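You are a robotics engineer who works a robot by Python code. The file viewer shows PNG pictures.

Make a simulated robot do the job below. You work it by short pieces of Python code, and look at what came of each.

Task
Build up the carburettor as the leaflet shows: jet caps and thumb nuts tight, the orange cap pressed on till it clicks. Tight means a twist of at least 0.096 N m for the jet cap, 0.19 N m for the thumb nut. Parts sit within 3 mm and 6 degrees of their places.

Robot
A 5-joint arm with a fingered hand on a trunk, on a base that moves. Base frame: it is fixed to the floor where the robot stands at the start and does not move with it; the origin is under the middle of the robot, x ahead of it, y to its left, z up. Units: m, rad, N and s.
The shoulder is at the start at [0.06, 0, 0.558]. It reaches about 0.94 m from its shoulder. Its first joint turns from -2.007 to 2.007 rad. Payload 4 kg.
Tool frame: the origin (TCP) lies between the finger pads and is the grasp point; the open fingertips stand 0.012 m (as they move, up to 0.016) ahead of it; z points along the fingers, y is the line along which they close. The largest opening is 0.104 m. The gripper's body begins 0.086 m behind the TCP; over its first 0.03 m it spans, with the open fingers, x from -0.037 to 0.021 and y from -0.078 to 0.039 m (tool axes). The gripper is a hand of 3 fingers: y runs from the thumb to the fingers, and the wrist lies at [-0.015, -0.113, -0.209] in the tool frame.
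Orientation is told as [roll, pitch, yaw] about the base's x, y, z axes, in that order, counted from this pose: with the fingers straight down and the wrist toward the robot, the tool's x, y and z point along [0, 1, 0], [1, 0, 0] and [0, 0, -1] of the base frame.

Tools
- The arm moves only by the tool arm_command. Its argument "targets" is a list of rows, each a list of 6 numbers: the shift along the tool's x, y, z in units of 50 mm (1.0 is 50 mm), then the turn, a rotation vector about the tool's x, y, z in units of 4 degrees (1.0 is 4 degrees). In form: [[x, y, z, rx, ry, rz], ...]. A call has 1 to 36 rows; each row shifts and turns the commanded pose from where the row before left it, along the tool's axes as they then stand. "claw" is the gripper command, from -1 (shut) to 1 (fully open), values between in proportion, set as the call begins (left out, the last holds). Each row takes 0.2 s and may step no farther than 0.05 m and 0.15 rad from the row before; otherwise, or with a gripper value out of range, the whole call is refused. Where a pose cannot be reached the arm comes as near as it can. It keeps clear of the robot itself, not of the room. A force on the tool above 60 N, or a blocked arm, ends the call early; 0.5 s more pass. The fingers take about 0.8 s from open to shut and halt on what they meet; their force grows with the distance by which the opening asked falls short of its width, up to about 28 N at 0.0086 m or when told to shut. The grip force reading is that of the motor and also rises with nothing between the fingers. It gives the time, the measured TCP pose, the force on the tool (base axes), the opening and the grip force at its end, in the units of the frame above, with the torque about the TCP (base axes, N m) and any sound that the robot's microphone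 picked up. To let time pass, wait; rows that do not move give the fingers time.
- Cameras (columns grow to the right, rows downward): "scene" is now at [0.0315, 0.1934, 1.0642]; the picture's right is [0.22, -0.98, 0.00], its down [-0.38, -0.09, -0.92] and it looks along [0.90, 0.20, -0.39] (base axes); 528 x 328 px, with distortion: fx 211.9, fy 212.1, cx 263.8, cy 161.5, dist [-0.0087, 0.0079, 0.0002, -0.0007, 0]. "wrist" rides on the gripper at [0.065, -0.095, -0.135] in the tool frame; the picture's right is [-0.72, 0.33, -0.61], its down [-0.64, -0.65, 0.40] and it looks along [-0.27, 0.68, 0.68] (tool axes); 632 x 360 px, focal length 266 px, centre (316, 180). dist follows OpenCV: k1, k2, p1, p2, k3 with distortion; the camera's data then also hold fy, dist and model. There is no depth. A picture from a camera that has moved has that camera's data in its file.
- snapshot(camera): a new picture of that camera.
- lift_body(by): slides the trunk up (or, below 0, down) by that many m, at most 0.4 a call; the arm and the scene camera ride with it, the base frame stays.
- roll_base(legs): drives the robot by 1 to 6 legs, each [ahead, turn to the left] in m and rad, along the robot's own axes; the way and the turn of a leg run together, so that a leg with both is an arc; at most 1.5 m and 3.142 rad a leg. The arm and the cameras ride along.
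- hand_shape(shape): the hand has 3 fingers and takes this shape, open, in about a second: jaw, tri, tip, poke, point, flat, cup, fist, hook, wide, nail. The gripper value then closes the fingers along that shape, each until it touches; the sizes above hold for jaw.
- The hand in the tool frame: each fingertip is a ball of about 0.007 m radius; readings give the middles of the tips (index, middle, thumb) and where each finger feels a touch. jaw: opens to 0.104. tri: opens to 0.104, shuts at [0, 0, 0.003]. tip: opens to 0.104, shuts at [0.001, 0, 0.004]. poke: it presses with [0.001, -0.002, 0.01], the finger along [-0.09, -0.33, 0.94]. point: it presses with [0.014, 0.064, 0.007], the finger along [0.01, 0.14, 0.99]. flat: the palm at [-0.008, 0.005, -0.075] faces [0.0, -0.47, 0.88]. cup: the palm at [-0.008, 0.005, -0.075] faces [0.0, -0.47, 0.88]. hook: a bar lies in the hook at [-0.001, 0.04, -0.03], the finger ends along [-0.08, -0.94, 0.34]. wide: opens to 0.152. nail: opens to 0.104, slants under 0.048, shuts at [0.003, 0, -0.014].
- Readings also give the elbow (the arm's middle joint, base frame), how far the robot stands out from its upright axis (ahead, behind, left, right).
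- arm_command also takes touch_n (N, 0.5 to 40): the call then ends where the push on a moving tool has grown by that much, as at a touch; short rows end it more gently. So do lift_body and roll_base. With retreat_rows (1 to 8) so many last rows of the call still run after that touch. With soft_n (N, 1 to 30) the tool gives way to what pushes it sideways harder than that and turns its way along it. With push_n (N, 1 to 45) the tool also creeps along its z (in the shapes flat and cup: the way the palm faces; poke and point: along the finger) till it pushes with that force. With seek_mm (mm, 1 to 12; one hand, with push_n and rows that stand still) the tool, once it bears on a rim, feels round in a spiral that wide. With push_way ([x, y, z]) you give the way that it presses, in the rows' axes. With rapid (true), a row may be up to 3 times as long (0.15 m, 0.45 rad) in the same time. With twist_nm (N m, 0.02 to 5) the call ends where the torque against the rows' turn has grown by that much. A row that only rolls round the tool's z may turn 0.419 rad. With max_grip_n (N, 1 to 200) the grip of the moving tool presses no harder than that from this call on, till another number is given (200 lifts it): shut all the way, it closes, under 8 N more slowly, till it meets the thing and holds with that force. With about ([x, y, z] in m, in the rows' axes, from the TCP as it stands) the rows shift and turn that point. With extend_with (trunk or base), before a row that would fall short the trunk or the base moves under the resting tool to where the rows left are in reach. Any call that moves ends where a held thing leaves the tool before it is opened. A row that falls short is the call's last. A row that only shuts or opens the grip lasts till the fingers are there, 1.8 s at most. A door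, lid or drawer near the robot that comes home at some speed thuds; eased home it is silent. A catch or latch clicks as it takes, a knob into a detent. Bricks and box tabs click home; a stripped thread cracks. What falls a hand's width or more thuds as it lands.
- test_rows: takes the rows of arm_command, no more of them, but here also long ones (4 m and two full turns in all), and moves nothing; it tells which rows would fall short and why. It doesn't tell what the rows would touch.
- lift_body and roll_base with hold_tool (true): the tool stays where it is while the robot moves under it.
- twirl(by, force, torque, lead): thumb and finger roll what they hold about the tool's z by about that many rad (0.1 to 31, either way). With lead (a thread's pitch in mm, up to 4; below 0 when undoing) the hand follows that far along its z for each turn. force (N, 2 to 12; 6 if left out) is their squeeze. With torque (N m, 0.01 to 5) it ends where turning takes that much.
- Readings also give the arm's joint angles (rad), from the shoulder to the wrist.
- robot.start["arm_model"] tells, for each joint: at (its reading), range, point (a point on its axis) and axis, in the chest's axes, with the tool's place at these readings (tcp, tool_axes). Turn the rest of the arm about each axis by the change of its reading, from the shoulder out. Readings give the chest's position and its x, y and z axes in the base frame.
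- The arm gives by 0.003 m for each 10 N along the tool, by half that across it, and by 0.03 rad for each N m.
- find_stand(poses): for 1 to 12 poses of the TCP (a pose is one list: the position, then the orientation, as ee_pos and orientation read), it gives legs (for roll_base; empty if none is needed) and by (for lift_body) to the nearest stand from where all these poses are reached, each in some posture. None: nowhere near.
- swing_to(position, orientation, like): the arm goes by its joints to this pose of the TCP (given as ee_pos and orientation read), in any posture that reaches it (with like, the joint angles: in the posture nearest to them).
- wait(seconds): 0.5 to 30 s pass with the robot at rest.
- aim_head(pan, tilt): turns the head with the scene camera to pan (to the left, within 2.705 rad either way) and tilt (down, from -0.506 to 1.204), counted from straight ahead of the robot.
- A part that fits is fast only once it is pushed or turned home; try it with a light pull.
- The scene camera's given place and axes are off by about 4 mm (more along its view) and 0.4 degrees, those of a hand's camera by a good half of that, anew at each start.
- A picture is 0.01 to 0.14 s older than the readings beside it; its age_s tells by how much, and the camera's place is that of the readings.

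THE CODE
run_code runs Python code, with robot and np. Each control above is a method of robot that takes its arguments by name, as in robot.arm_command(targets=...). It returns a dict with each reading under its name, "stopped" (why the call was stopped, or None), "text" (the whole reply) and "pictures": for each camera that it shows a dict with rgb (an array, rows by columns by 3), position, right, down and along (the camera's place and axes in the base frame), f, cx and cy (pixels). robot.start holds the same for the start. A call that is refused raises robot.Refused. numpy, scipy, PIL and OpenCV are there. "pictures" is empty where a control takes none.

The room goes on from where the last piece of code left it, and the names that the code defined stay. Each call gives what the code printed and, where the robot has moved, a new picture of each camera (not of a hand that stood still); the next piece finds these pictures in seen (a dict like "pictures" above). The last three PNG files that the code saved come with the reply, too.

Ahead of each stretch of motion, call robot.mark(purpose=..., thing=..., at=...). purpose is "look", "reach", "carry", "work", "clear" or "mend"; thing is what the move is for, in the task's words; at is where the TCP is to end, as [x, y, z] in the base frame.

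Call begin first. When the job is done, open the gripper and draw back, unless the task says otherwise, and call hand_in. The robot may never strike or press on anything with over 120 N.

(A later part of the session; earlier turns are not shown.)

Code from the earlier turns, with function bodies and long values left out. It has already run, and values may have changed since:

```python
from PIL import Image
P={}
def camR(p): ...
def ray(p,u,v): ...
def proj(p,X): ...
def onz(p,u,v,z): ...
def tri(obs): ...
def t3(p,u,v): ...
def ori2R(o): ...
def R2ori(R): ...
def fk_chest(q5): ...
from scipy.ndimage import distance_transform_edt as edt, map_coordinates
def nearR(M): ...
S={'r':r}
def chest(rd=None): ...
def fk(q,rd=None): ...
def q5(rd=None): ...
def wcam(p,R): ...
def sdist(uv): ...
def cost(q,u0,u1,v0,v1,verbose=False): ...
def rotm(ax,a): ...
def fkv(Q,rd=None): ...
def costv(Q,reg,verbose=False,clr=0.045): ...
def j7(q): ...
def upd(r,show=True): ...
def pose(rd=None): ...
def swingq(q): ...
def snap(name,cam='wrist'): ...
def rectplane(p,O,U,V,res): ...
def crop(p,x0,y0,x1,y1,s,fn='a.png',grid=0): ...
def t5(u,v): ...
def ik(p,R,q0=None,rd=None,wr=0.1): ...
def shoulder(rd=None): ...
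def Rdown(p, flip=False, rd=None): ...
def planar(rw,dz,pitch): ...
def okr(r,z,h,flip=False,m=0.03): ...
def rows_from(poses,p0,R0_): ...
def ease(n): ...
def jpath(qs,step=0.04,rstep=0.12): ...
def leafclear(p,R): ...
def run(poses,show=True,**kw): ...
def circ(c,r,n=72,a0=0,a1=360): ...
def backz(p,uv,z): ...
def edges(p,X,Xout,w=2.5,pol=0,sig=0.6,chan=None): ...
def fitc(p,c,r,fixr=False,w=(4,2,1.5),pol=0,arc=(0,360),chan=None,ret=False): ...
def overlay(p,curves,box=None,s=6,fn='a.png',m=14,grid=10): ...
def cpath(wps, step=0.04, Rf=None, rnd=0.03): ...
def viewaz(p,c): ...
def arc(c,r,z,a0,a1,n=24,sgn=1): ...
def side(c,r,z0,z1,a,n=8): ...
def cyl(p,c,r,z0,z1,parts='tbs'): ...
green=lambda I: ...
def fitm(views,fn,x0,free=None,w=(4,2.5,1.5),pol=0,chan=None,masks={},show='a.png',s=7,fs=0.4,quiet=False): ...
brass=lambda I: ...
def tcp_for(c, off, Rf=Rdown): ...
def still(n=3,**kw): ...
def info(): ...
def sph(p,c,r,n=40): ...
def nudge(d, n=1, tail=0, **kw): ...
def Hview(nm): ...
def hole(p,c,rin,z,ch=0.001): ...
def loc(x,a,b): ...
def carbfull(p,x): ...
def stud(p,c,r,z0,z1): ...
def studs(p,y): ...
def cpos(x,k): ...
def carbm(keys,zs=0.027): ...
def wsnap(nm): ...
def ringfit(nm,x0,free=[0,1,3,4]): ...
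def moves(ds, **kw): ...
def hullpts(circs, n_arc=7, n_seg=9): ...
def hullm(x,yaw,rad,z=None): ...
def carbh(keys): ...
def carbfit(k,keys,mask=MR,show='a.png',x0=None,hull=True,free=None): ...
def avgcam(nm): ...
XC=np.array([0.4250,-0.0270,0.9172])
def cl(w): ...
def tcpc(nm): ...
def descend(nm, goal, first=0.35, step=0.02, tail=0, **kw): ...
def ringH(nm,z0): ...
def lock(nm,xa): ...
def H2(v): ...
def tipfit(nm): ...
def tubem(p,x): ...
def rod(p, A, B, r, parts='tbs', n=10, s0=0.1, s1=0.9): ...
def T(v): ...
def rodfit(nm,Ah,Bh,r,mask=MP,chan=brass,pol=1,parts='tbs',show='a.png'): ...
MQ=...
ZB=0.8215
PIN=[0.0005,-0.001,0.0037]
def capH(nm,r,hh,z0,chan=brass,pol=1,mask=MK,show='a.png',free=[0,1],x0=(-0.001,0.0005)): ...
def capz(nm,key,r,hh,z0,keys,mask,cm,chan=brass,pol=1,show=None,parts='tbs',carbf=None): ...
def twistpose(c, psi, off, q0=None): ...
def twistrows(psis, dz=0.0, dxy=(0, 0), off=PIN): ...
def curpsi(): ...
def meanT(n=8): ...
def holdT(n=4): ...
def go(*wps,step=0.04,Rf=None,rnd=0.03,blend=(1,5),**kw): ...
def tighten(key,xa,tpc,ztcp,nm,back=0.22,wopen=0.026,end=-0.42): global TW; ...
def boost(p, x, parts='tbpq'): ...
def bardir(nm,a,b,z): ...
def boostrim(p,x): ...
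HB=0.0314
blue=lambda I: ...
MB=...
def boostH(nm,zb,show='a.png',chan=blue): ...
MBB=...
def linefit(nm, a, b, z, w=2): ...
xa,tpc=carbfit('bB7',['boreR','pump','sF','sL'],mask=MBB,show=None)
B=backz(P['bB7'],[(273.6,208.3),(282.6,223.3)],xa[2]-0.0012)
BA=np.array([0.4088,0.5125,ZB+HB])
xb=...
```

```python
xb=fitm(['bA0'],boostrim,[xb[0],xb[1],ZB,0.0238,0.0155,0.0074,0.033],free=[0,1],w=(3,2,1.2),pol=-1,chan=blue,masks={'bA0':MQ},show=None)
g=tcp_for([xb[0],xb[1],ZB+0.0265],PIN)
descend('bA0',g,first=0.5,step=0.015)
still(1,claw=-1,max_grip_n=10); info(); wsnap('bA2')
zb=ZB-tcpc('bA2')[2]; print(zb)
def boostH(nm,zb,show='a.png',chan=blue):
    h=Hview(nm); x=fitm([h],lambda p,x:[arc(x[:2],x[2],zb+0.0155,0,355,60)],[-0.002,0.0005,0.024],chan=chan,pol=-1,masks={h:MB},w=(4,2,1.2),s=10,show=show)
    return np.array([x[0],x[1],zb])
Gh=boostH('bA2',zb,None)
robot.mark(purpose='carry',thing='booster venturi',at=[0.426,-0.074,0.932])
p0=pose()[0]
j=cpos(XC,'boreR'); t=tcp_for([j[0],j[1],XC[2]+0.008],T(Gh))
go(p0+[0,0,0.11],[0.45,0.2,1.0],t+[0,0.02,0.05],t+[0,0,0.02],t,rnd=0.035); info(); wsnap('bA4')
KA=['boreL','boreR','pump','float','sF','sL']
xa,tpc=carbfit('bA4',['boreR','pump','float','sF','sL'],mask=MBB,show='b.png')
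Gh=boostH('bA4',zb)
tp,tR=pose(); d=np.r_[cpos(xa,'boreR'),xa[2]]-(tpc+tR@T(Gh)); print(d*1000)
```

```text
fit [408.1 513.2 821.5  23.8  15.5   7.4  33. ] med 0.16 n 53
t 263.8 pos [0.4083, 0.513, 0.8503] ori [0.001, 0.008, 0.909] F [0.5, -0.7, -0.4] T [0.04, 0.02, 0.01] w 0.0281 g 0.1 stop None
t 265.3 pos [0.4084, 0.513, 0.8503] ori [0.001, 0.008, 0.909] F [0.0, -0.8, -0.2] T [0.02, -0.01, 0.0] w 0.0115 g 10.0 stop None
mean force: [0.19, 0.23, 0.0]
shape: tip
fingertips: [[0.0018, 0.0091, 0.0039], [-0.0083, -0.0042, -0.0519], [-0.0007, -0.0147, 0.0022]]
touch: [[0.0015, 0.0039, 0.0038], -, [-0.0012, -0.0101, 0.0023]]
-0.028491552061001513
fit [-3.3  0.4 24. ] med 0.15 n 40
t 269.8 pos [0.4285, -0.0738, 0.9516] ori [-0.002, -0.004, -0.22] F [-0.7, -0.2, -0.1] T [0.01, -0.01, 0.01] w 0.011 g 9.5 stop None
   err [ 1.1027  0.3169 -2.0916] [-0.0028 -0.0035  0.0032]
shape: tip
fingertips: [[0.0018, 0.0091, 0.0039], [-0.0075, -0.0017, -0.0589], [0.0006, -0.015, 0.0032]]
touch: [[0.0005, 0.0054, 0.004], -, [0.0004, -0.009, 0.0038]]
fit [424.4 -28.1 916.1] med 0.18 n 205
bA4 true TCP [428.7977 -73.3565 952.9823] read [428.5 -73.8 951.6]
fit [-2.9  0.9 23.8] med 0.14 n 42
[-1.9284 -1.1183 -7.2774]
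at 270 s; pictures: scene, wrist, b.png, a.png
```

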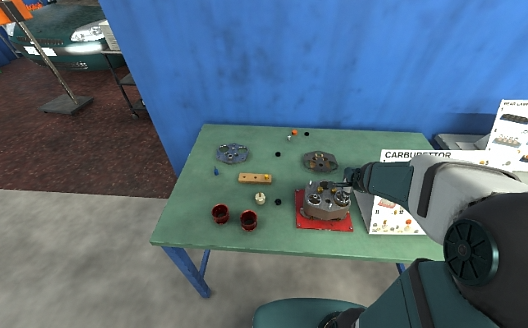

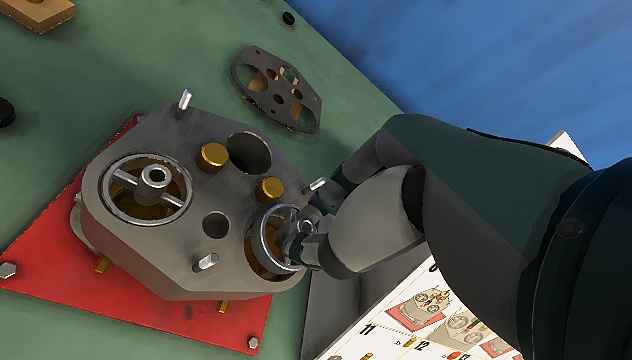

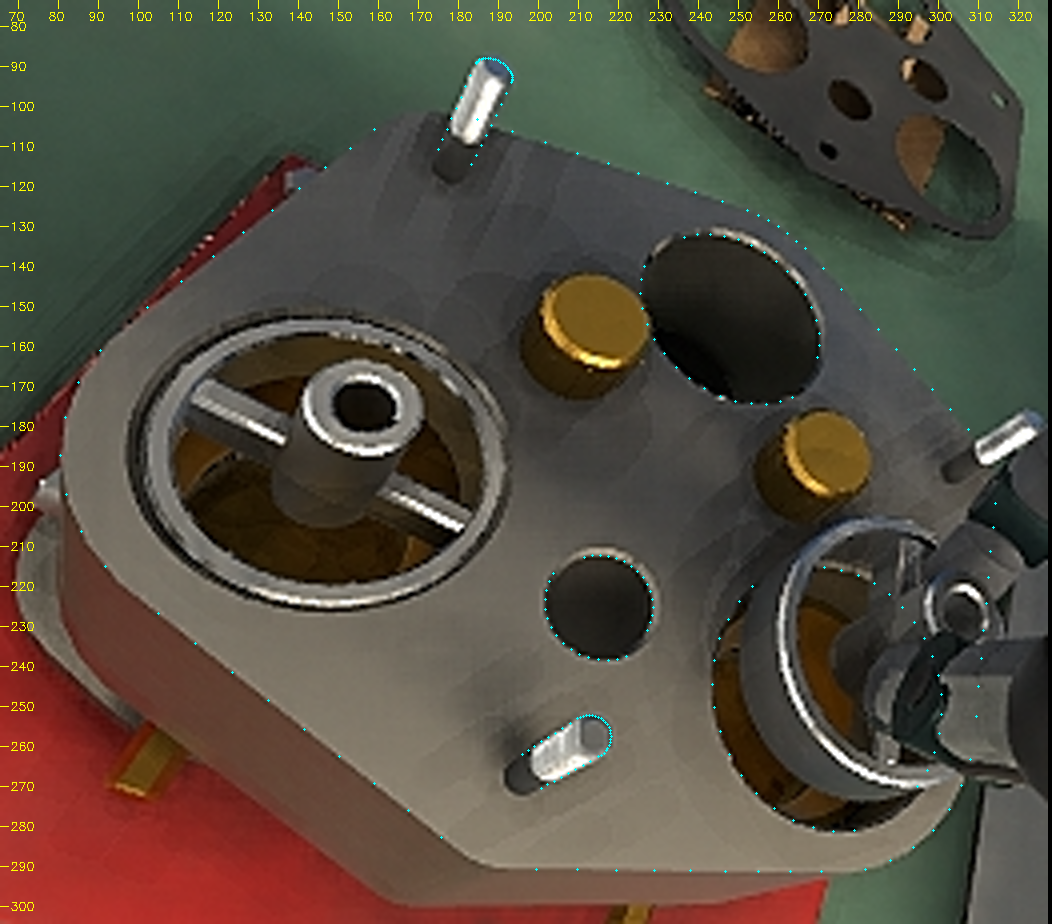

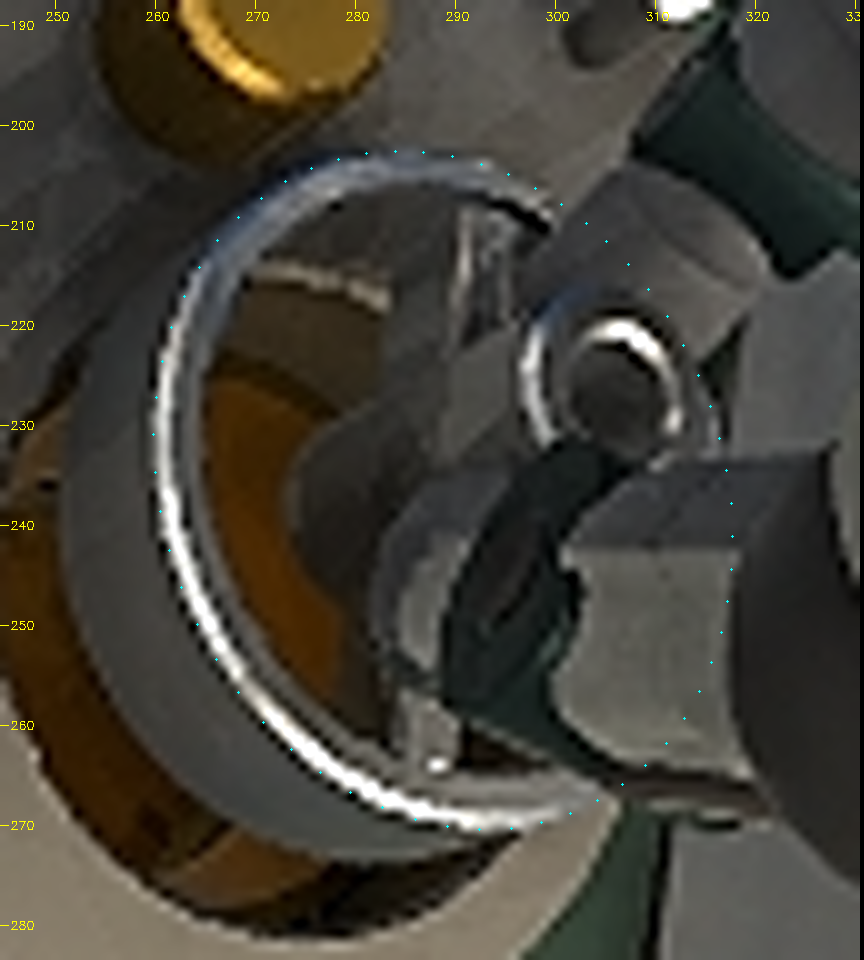

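```python
moves([[-0.0023,-0.0008,-0.002]]+[[0,0,-0.003]]*8,touch_n=3); info(); wsnap('bA5')
KA=['pump','float','sF','sL']
xa,tpc=carbfit('bA5',KA,mask=MBB,show=None); print((np.r_[cpos(xa,'boreR'),xa[2]]-tpc)*1000)
Gh=boostH('bA5',zb)
```

```text
t 272.4 pos [0.4244, -0.0751, 0.9285] ori [0.0, -0.004, -0.226] F [0.1, 0.2, 1.5] T [0.01, -0.02, 0.01] w 0.0109 g 10.5 stop stopped in row 9: the force on the tool changed by as much as was asked; the commanded pose now lies on the row's line, as far along as the tool got
shape: tip
fingertips: [[0.0018, 0.0091, 0.0039], [-0.0075, -0.0017, -0.0589], [0.0006, -0.015, 0.0032]]
touch: [[0.0007, 0.0057, 0.004], -, [0.0008, -0.0095, 0.0029]]
stopped in row 9: the force on the tool changed by as much as was asked; the commanded pose now lies on the row's line, as far along as the tool got
fit [423.7 -27.3 916.7] med 0.17 n 179
bA5 true TCP [425.8535 -74.4165 929.6264] read [424.4 -75.1 928.5]
[ -1.5572   1.4219 -12.4264]
fit [-2.7  1.  23.6] med 0.13 n 41
at 272 s; pictures: scene, wrist, a.png
```

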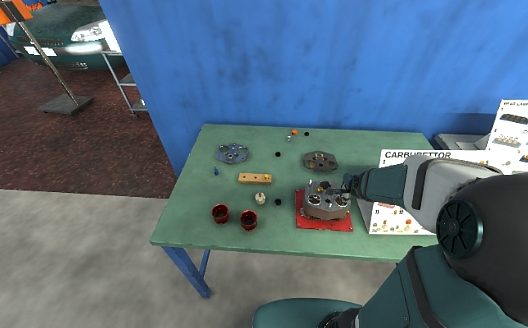

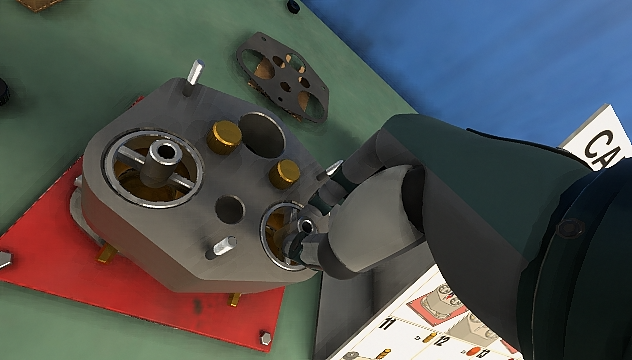

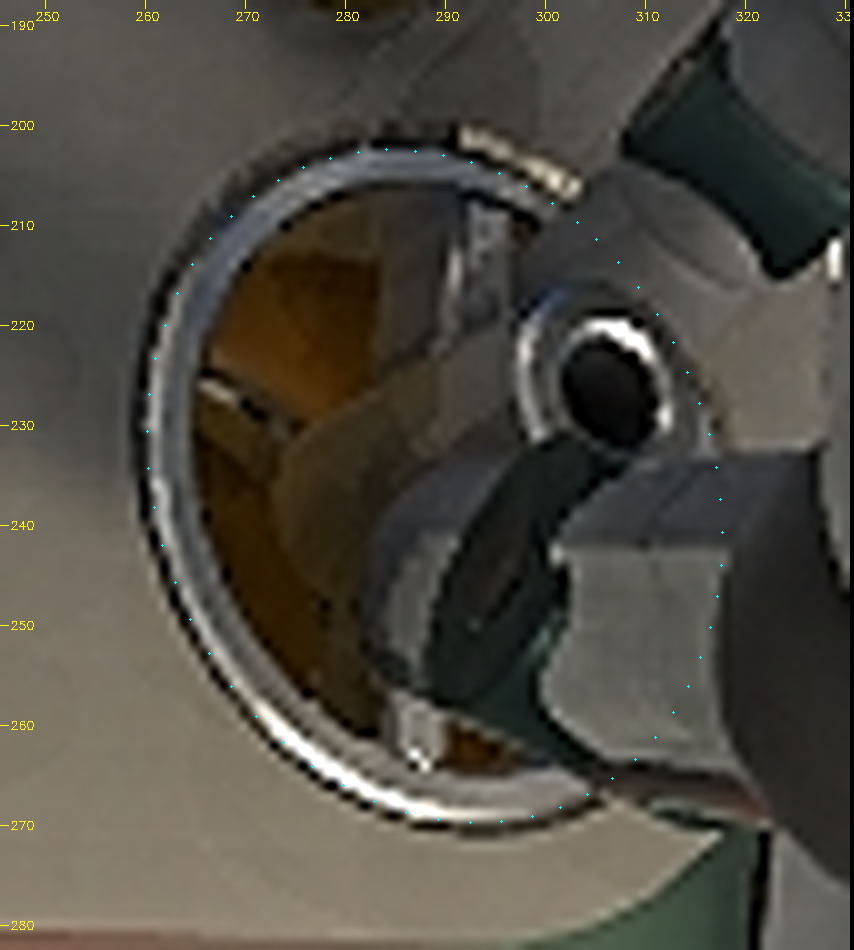

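```python
ang=bardir('bA5',(293.6,208.5),(287,263.5),xa[2]-0.001); need=(89.1-ang+90)%180-90; print(ang,need)
robot.mark(purpose='work',thing='booster venturi',at=S['r']['ee_pos'])
r=upd(robot.twirl(by=float(-np.radians(need)),force=5)); info(); wsnap('bA6')
xa,tpc=carbfit('bA6',KA,mask=MBB,show=None); print((np.r_[cpos(xa,'boreR'),xa[2]]-tpc)*1000)
crop('bA6',240,190,335,285,10,'a.png',10)
```

```text
6.846526900329053 82.25347309967094
t 281.3 pos [0.4244, -0.0751, 0.9281] ori [0.0, -0.004, -0.226] F [0.1, -0.8, 0.9] T [-0.03, 0.0, 0.01] w 0.0195 g 0.0 stop None
shape: tip
fingertips: [[0.001, 0.0124, 0.0043], [-0.0081, -0.0034, -0.0518], [0.0011, -0.019, 0.0026]]
fingers rolled: -1.466
strokes: 4
fit [423.8 -27.3 916.7] med 0.13 n 172
bA6 true TCP [425.7599 -74.4807 929.1953] read [424.4 -75.1 928.1]
[ -1.4636   1.4861 -11.9953]
at 281 s; pictures: scene, wrist, a.png
```

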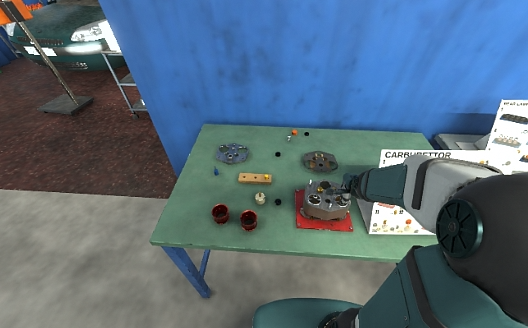

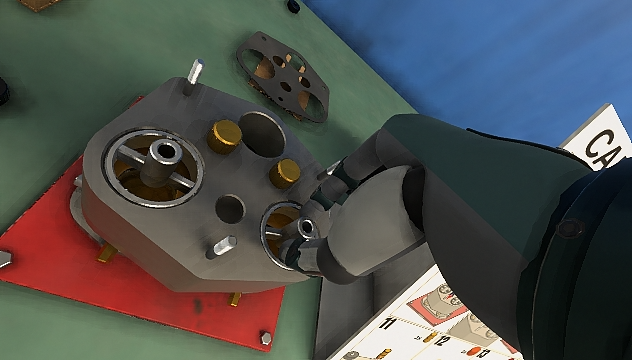

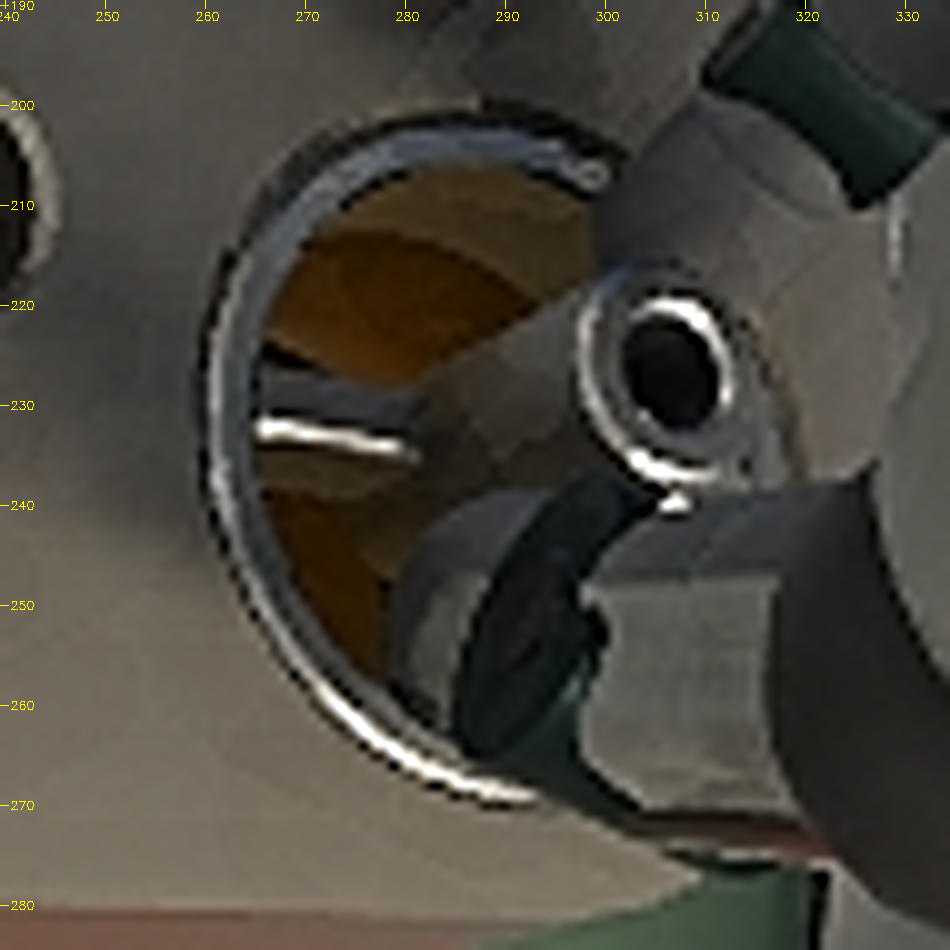

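```python
print('right',linefit('bA6',(266,232.2),(279,234),xa[2]-0.0015))
B=backz(P['bA6'],[(265,229.3),(281.5,231.8)],xa[2]-0.001)[:,:2]-cpos(xa,'boreR'); print(B,np.degrees(np.arctan2(B[0,1],B[0,0])))
print('left',bardir('bA4',(114,172),(181,205.5),0.9161-0.0015))
```

```text
right 105.23975722675024
[[-0.0058  0.0198]
 [-0.0023  0.0078]] 106.26427945665377
left 87.45197092695402
at 281 s; pictures: none, as the robot has not moved
```

```python
TW={'p':pose()[0],'psi':0.0}
upd(robot.arm_command(targets=twistrows([0.05,0.11,0.15],dz=0.001))); TW['psi']=0.15
still(1,claw=-1,max_grip_n=5); info(); wsnap('bA7')
xa,tpc=carbfit('bA7',KA,mask=MBB,show=None)
crop('bA7',240,190,335,285,10,'a.png',10)
```

```text
t 282.3 pos [0.4266, -0.0746, 0.9301] ori [-0.1, 0.0, -0.075] F [0.0, 0.2, -0.6] T [-0.04, 0.01, 0.02] w 0.0208 g 0.1 stop None
t 283.6 pos [0.4264, -0.0745, 0.9299] ori [-0.1, 0.001, -0.076] F [-0.9, 0.3, 0.0] T [-0.04, -0.01, -0.03] w 0.0131 g 5.1 stop None
mean force: [-0.39, -0.08, 0.03]
shape: tip
fingertips: [[0.0017, 0.0112, 0.0029], [-0.0095, -0.0028, -0.0518], [0.0001, -0.0138, 0.0031]]
touch: [[0.0009, 0.0064, 0.0031], -, [-0.0006, -0.0077, 0.0024]]
fit [424.8 -27.3 917.2] med 0.16 n 173
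bA7 true TCP [425.465  -73.9745 929.8622] read [426.4 -74.5 929.9]
at 284 s; pictures: scene, wrist, a.png
```

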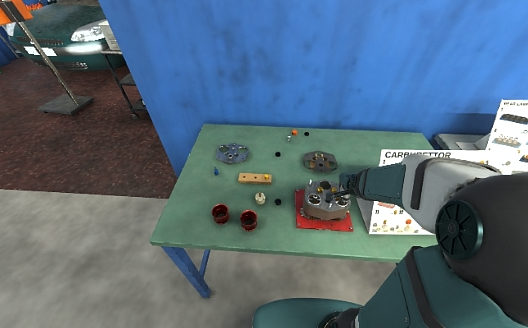

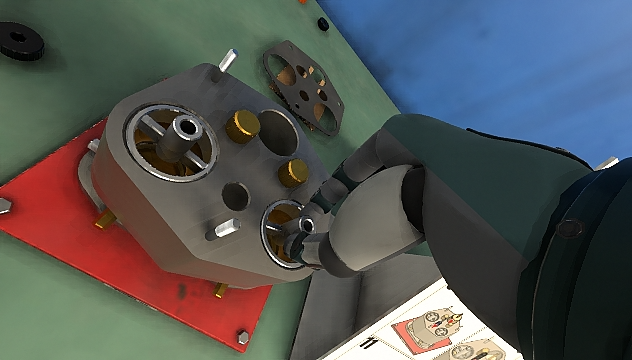

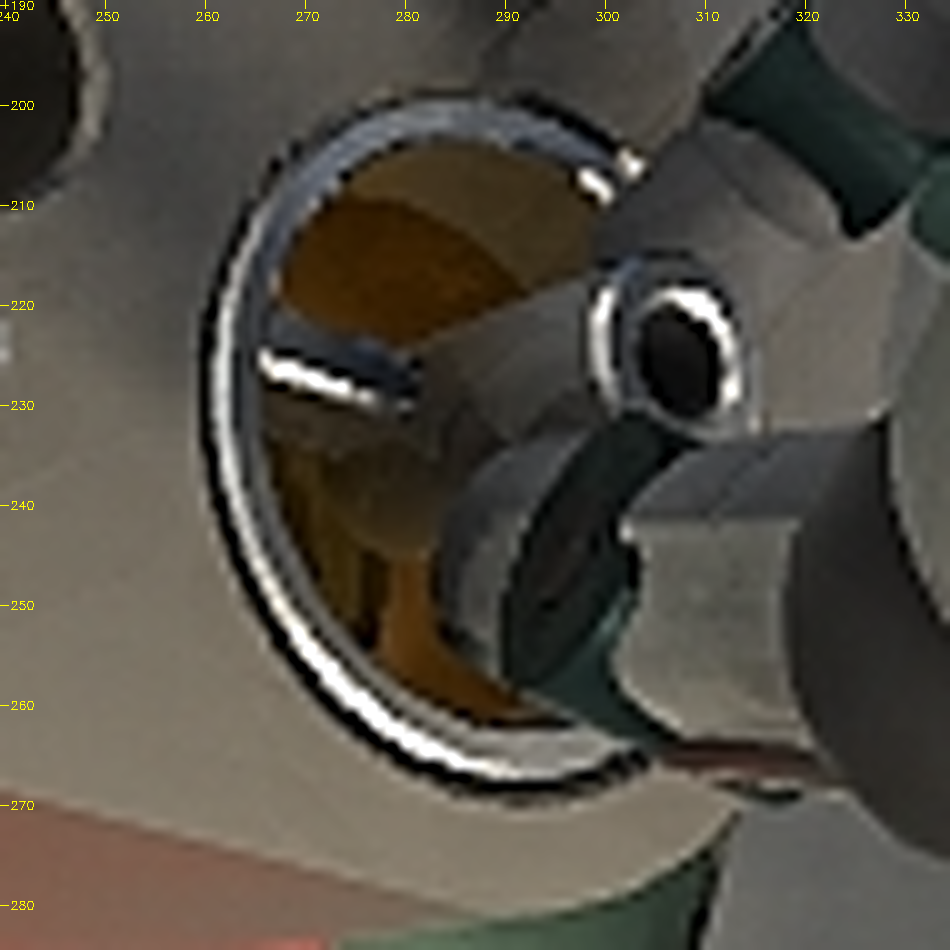

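```python
a1=linefit('bA7',(266.5,225.8),(277,229),xa[2]-0.001)
B=backz(P['bA7'],[(266.5,223.3),(281.5,227.8)],xa[2]-0.0005)[:,:2]-cpos(xa,'boreR'); a2=np.degrees(np.arctan2(B[0,1],B[0,0])); print(a1,a2)
dp=np.radians(89.1-(a1+a2)/2)
upd(robot.arm_command(targets=twistrows(list(np.linspace(0.15,0.15+dp,8)[1:]),dz=-0.0005))); info(); print(curpsi()); wsnap('bA8')
xa,tpc=carbfit('bA8',KA,mask=MBB,show=None)
crop('bA8',240,190,335,285,10,'a.png',10)
```

```text
108.01373794328745 106.69710356170673
t 285.4 pos [0.4245, -0.0752, 0.9298] ori [0.119, -0.003, -0.397] F [-0.7, -1.1, 0.7] T [0.0, 0.0, 0.0] w 0.0103 g 4.7 stop None
shape: tip
fingertips: [[0.0009, 0.0102, 0.0041], [-0.009, -0.002, -0.0577], [-0.0009, -0.014, 0.0036]]
touch: [[0.0001, 0.0057, 0.0038], -, [0.0001, -0.0083, 0.0034]]
-0.1704183761954155
fit [423.9 -27.3 917.4] med 0.25 n 175
bA8 true TCP [425.4186 -74.4692 929.6708] read [424.5 -75.2 929.8]
at 285 s; pictures: scene, wrist, a.png
```

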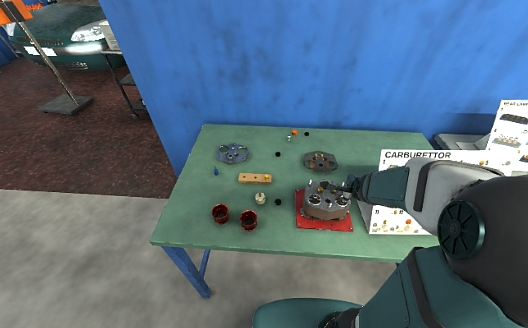

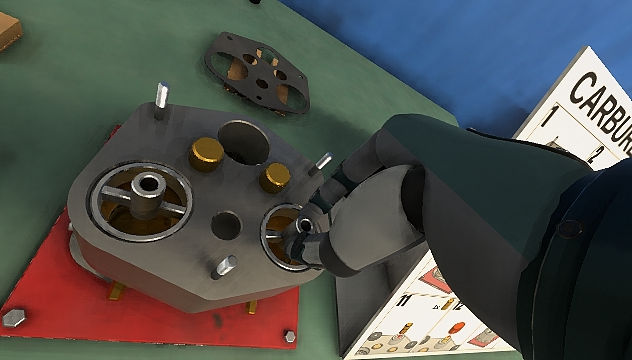

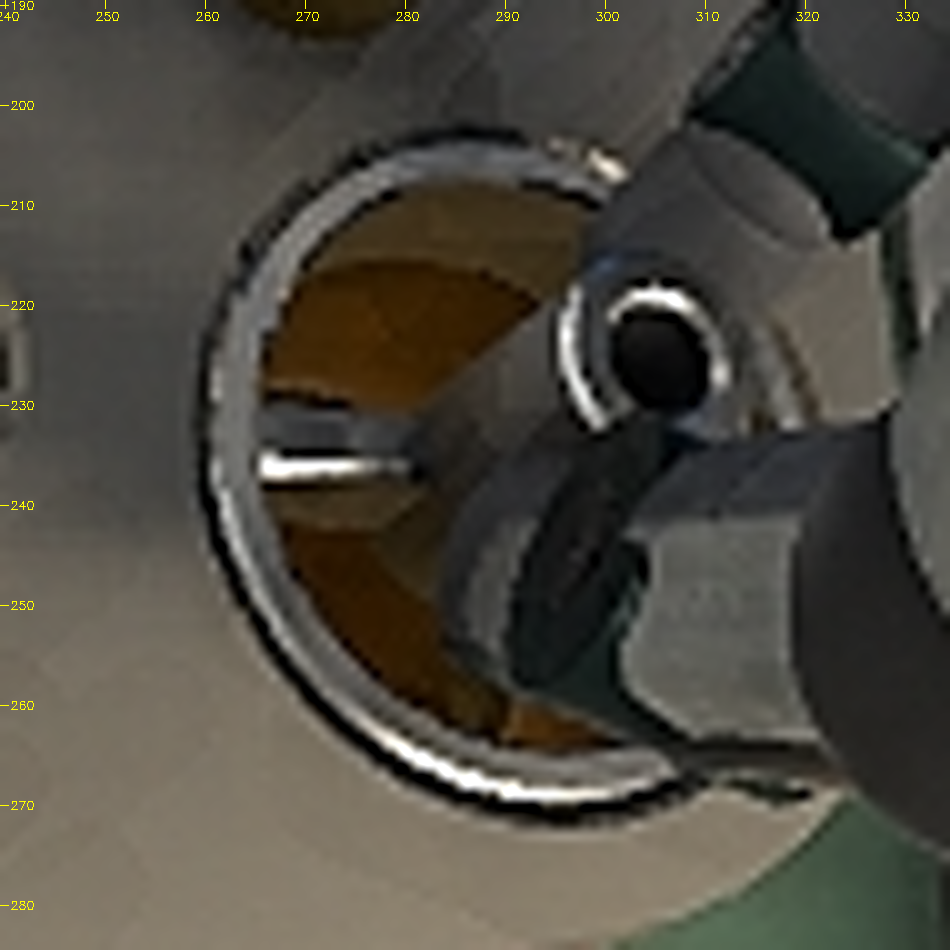

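```python
a1=linefit('bA8',(266.5,236),(279,236.2),xa[2]-0.001)
B=backz(P['bA8'],[(265.5,233.3),(281.5,233.6)],xa[2]-0.0005)[:,:2]-cpos(xa,'boreR'); print(a1,np.degrees(np.arctan2(B[0,1],B[0,0])))
if abs(a1-89)<4:
    robot.mark(purpose='clear',thing='booster venturi',at=[0.428,-0.07,0.99])
    still(1,claw=cl(0.026))
    go(pose()[0]+[0.002,0,0.05],[0.44,-0.055,1.0],step=0.03); wsnap('bA9')
    xa,tpc=carbfit('bA9',KA,mask=MQ,show=None); lock('bA9',xa)
    crop('bA9',90,130,330,340,5,'b.png',10)
Image.fromarray(np.hstack([crop('tA0',155,35,200,100,11,None,10),crop('tB0',192,85,237,140,11,None,10),crop('rA9',60,85,125,150,10,None,10)[:605]][i][:605] for i in range(3)) if False else np.hstack([crop('tA0',155,35,200,100,10,None,10),crop('tB0',192,80,237,145,10,None,10),crop('rA9',60,85,125,150,10,None,10)])).save('a.png')
```

```text
103.63062136526153 99.49525921873672
at 285 s; pictures: a.png
```

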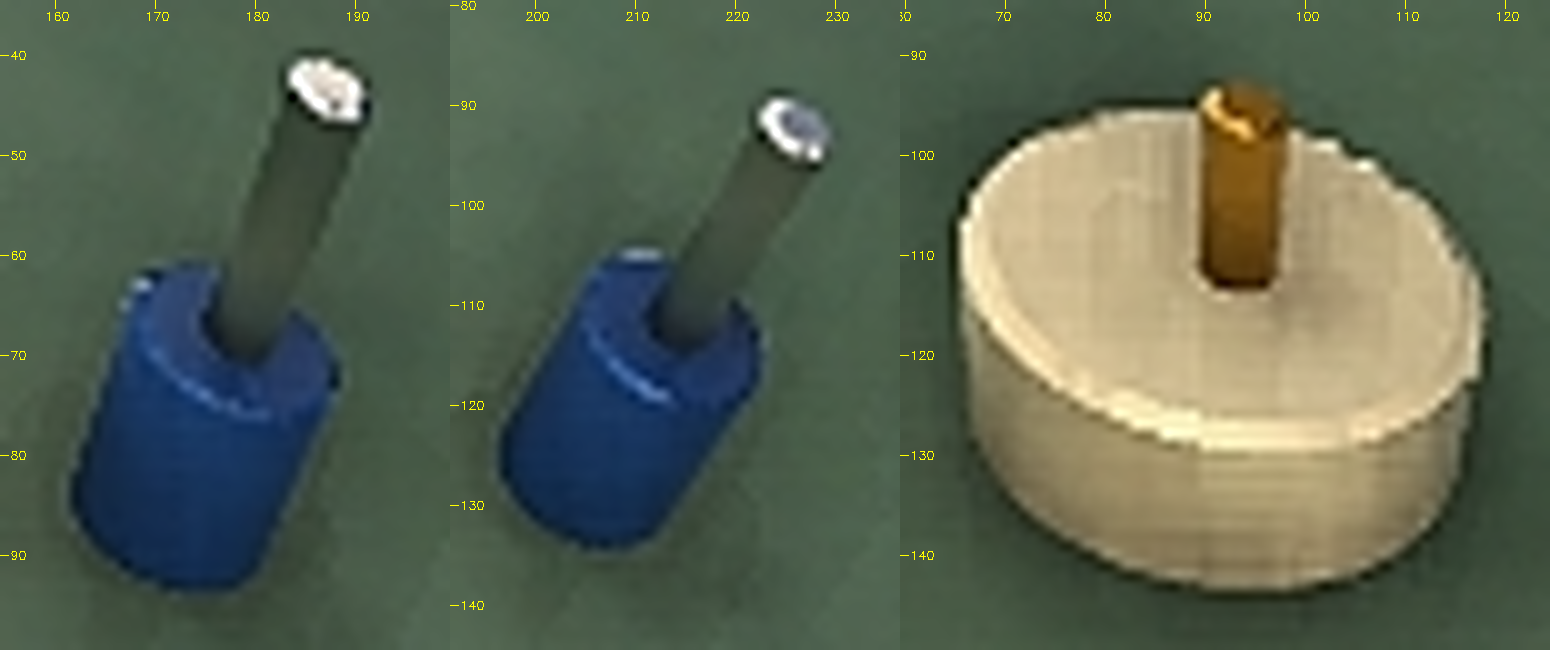

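```python
TW['psi']=curpsi()
robot.mark(purpose='work',thing='booster venturi',at=S['r']['ee_pos'])
upd(robot.arm_command(targets=twistrows([TW['psi'],TW['psi'],-0.11,-0.04,0.0]),claw=cl(0.021))); TW['psi']=0; wsnap('bA9')
xa,tpc=carbfit('bA9',KA,mask=MBB,show=None); print((np.r_[cpos(xa,'boreR'),xa[2]]-tpc)*1000)
def topview(nm,c,z,half=0.03,res=14000):
    return rectplane(P[nm],np.array([c[0]-half,c[1]+half,z]),np.array([0,-2*half,0]),np.array([2*half,0,0]),res)
def barangle(nm,c,z,guess=90):
    # direction of the bar's blue-grey top against the brass below, on the side away from the thumb
    p=P[nm]; I=p['rgb'].astype(float); ch=I[...,2]-0.6*I[...,0]; best=[]
    for a in np.arange(guess-35,guess+35,0.5):
        u=np.array([np.cos(np.radians(a)),np.sin(np.radians(a)),0]); n=np.array([-u[1],u[0],0])
        X=np.array([np.r_[c,z]+u*r_+n*s for r_ in np.linspace(0.010,0.019,8) for s in (-.0017,-.0008,0,.0008,.0017)]); uv=proj(p,X)
        best.append(np.minimum(map_coordinates(ch,[uv[:,1],uv[:,0]],order=1),35).mean())
    best=np.array(best); w=np.clip(best-(best.max()*.7+best.min()*.3),0,None); return (w*np.arange(guess-35,guess+35,0.5)).sum()/w.sum()
print(barangle('bA9',cpos(xa,'boreR'),xa[2]-0.001),barangle('bA9',cpos(xa,'boreL'),xa[2]-0.001))
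Image.fromarray(np.hstack([topview('bA9',cpos(xa,k),xa[2]-0.001,res=12000) for k in('boreL','boreR')])).save('a.png')
```

```text
t 287.5 pos [0.4244, -0.0754, 0.9294] ori [0.0, -0.003, -0.225] F [-0.3, -0.2, 0.0] T [-0.02, -0.02, -0.02] w 0.0213 g 0.0 stop None
fit [424.1 -27.1 917.6] med 0.18 n 172
bA9 true TCP [425.438  -74.8632 928.8471] read [424.4 -75.4 929.4]
[ -1.1418   1.8686 -11.6471]
99.29578864115852 90.68045867055598
at 288 s; pictures: scene, wrist, a.png
```

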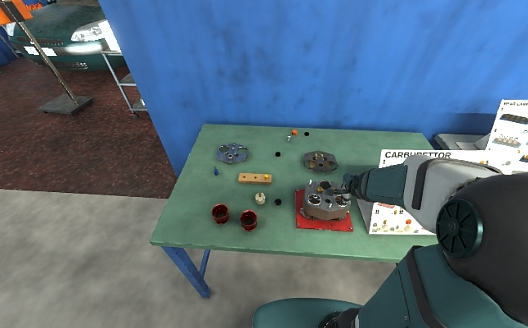

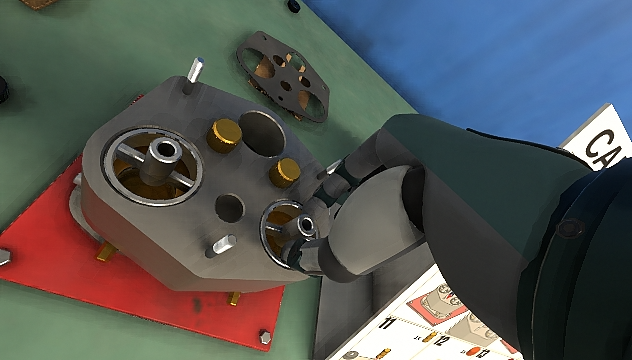

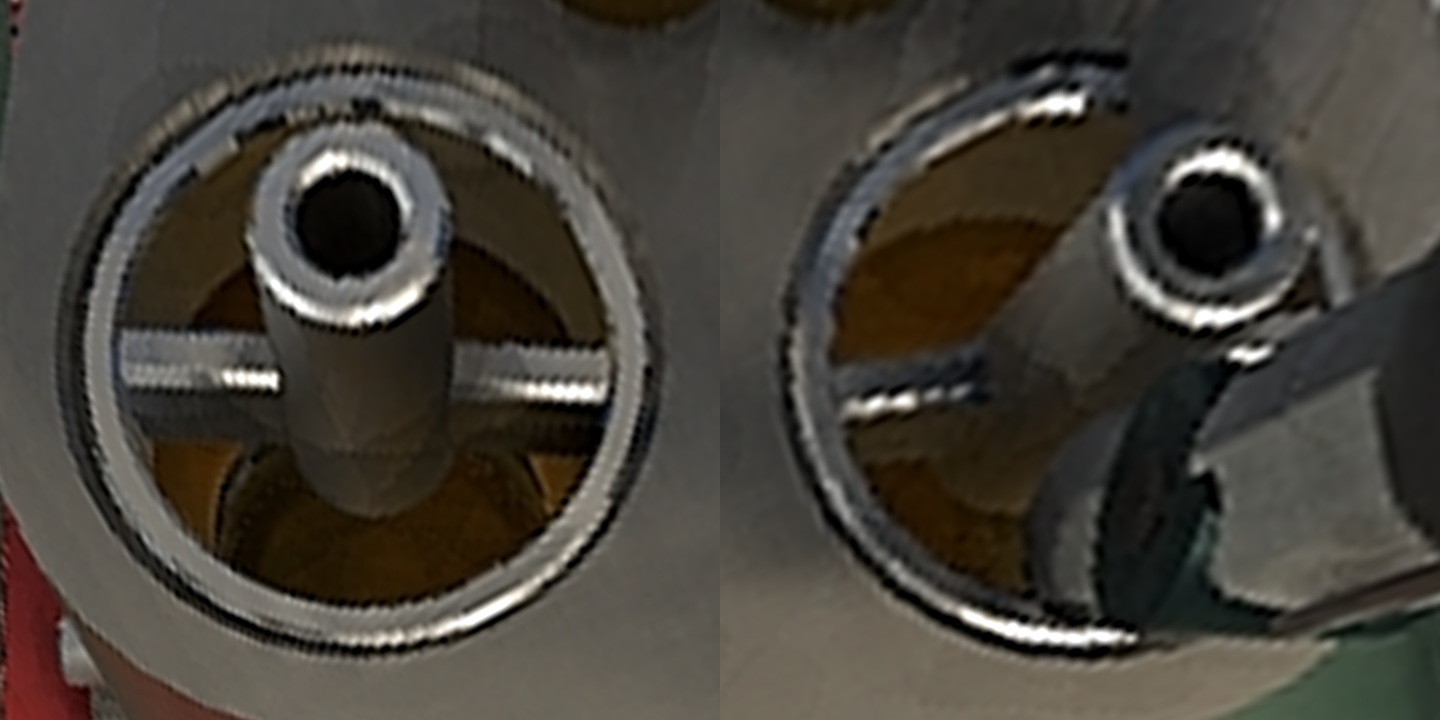

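```python
r=upd(robot.twirl(by=0.16,force=5)); info(); wsnap('bA10')
xa,tpc=carbfit('bA10',KA,mask=MBB,show=None)
print(barangle('bA10',cpos(xa,'boreR'),xa[2]-0.001))
Image.fromarray(np.hstack([topview('bA10',cpos(xa,k),xa[2]-0.001,res=12000) for k in('boreL','boreR')])).save('a.png')
```

```text
t 292.6 pos [0.4246, -0.0753, 0.9296] ori [0.0, -0.003, -0.225] F [-0.4, 0.1, 0.4] T [-0.03, 0.0, -0.02] w 0.0157 g 0.0 stop None
mean force: [-0.78, -0.25, 0.2]
shape: tip
fingertips: [[0.0062, 0.0131, 0.0033], [-0.0075, -0.0025, -0.0473], [-0.0059, -0.0158, 0.0029]]
fingers rolled: 0.209
strokes: 1
fit [424.2 -27.2 917.4] med 0.15 n 171
bA10 true TCP [425.5785 -74.7172 929.2223] read [424.6 -75.3 929.6]
96.53037322813692
at 293 s; pictures: scene, wrist, a.png
```

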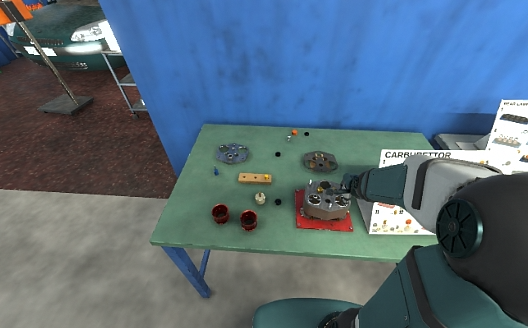

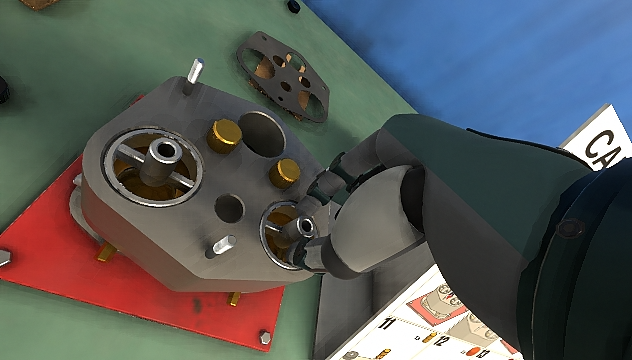

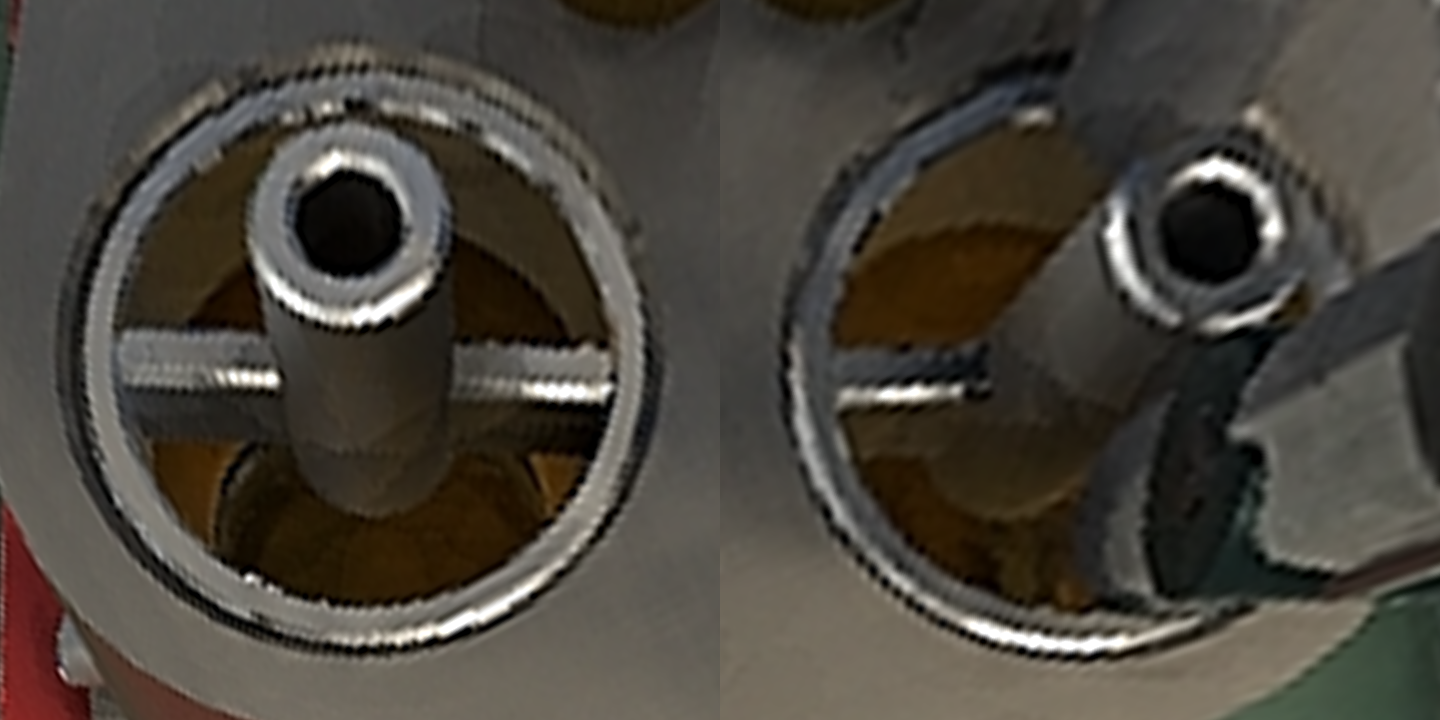

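```python
r=upd(robot.twirl(by=0.17,force=5)); info(); wsnap('bA11')
xa,tpc=carbfit('bA11',KA,mask=MBB,show=None)
print(barangle('bA11',cpos(xa,'boreR'),xa[2]-0.001))
Image.fromarray(np.hstack([topview('bA11',cpos(xa,k),xa[2]-0.001,res=12000) for k in('boreL','boreR')])).save('a.png')
blu=lambda I:(I[...,2]-0.9*I[...,1])*2
for nm,uv,uv2 in (('tA0',(177.5,68.5),(187,43.7)),('tB0',(214,112),(226,92.5))):
    c=backz(P[nm],uv,ZB+0.022)[0]
    xp=fitm([nm],lambda p,x:cyl(p,x[:2],x[2],ZB+.0005,ZB+x[3],'tbs'),[c[0],c[1],0.008,0.022],chan=blu,pol=-1,w=(3,2,1.2),show=None)
    hs=np.arange(0.03,0.07,0.0002); print('rod top',hs[np.argmin([np.linalg.norm(proj(P[nm],[xp[0],xp[1],ZB+h_])[0]-uv2) for h_ in hs])])
cream=lambda I:(I[...,0]-0.6*I[...,1])*2
c=backz(P['rA9'],(91.5,112),ZB+0.024)[0]
xf=fitm(['rA9'],lambda p,x:cyl(p,x[:2],x[2],ZB+.0005,ZB+x[3],'tbs'),[c[0],c[1],0.019,0.024],chan=cream,pol=-1,w=(4,2,1.2),show='b.png')
hs=np.arange(0.03,0.07,0.0002); print('pin top',hs[np.argmin([np.linalg.norm(proj(P['rA9'],[xf[0],xf[1],ZB+h_])[0]-(94,95.5)) for h_ in hs])])
```

```text
t 297.9 pos [0.4246, -0.0753, 0.9295] ori [0.0, -0.003, -0.225] F [0.2, -0.6, -0.1] T [0.03, -0.02, -0.02] w 0.0122 g 0.0 stop None
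mean force: [-0.38, -0.52, 0.24]
shape: tip
fingertips: [[0.0062, 0.015, 0.0046], [-0.0083, -0.0041, -0.0489], [-0.0053, -0.0165, 0.0043]]
fingers rolled: 0.175
strokes: 1
fit [424.2 -27.2 917.4] med 0.16 n 169
bA11 true TCP [425.5121 -74.6864 929.1335] read [424.6 -75.3 929.5]
91.11241408897442
fit [609.7 415.3   8.2  25. ] med 0.09 n 64
rod top 0.05439999999999985
fit [608.5 414.8   8.2  25.3] med 0.11 n 65
rod top 0.05439999999999985
fit [476.1 212.8  19.2  26.8] med 0.13 n 67
pin top 0.05279999999999986
at 298 s; pictures: scene, wrist, a.png, b.png
```

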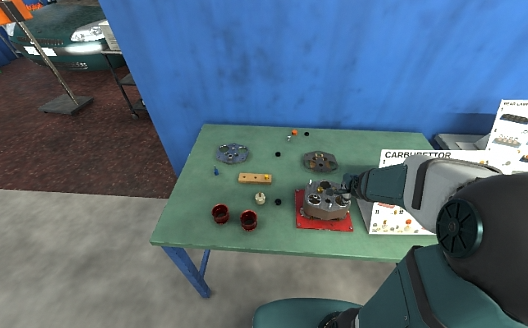

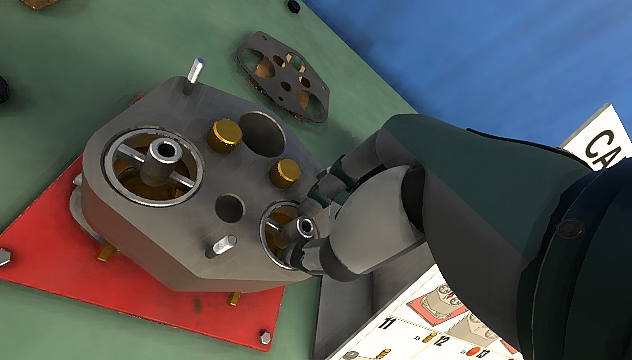

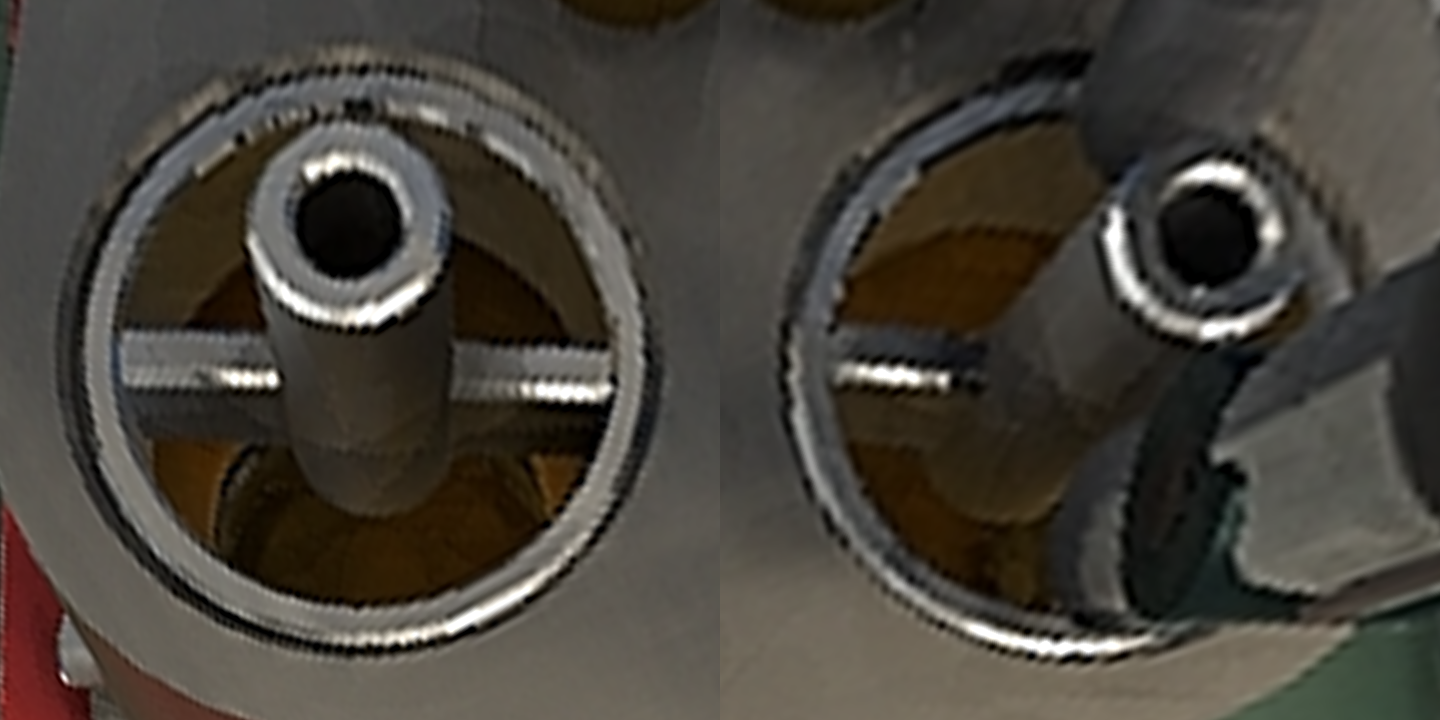

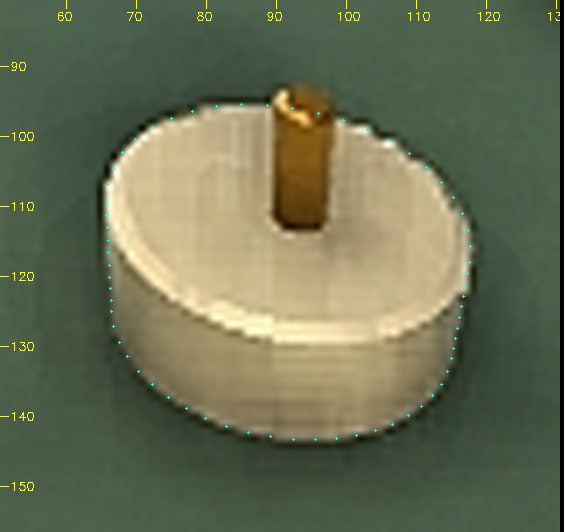

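```python
h=Hview('tA3'); p=P[h]
ft=P['tA3']['rd']['fingertips']; print(proj(p,[H2(ft[2]),H2(ft[0])]))
def ony(p,uv,y):
    r_=ray(p,*uv); return p['position']+r_*(y-p['position'][1])/r_[1]
for nm,uv in (('IP disc',(297,240)),('IP mid',(308,250)),('MCP',(343,249)),('thenar',(385,205)),('DIP',(315,206)),('PIP',(340,181))):
    print(nm,[ (np.round(ony(p,uv,y)*1000)).tolist() for y in (0,0.005,0.01,0.015)])
crop('tA3',270,150,440,290,8,'a.png',10)
```

```text
[[294.6223 241.2709]
 [303.6699 219.8451]]
IP disc [[-10.0, 0.0, -2.0], [-17.0, 5.0, 9.0], [-24.0, 10.0, 21.0], [-31.0, 15.0, 32.0]]
IP mid [[-23.0, 0.0, 18.0], [-29.0, 5.0, 27.0], [-35.0, 10.0, 37.0], [-41.0, 15.0, 47.0]]
MCP [[-31.0, 0.0, 50.0], [-37.0, 5.0, 57.0], [-42.0, 10.0, 64.0], [-48.0, 15.0, 71.0]]
thenar [[-13.0, 0.0, 71.0], [-20.0, 5.0, 76.0], [-27.0, 10.0, 82.0], [-34.0, 15.0, 87.0]]
DIP [[19.0, 0.0, 2.0], [9.0, 5.0, 13.0], [0.0, 10.0, 24.0], [-9.0, 15.0, 34.0]]
PIP [[33.0, 0.0, 22.0], [23.0, 5.0, 32.0], [12.0, 10.0, 41.0], [2.0, 15.0, 50.0]]
at 298 s; pictures: a.png
```

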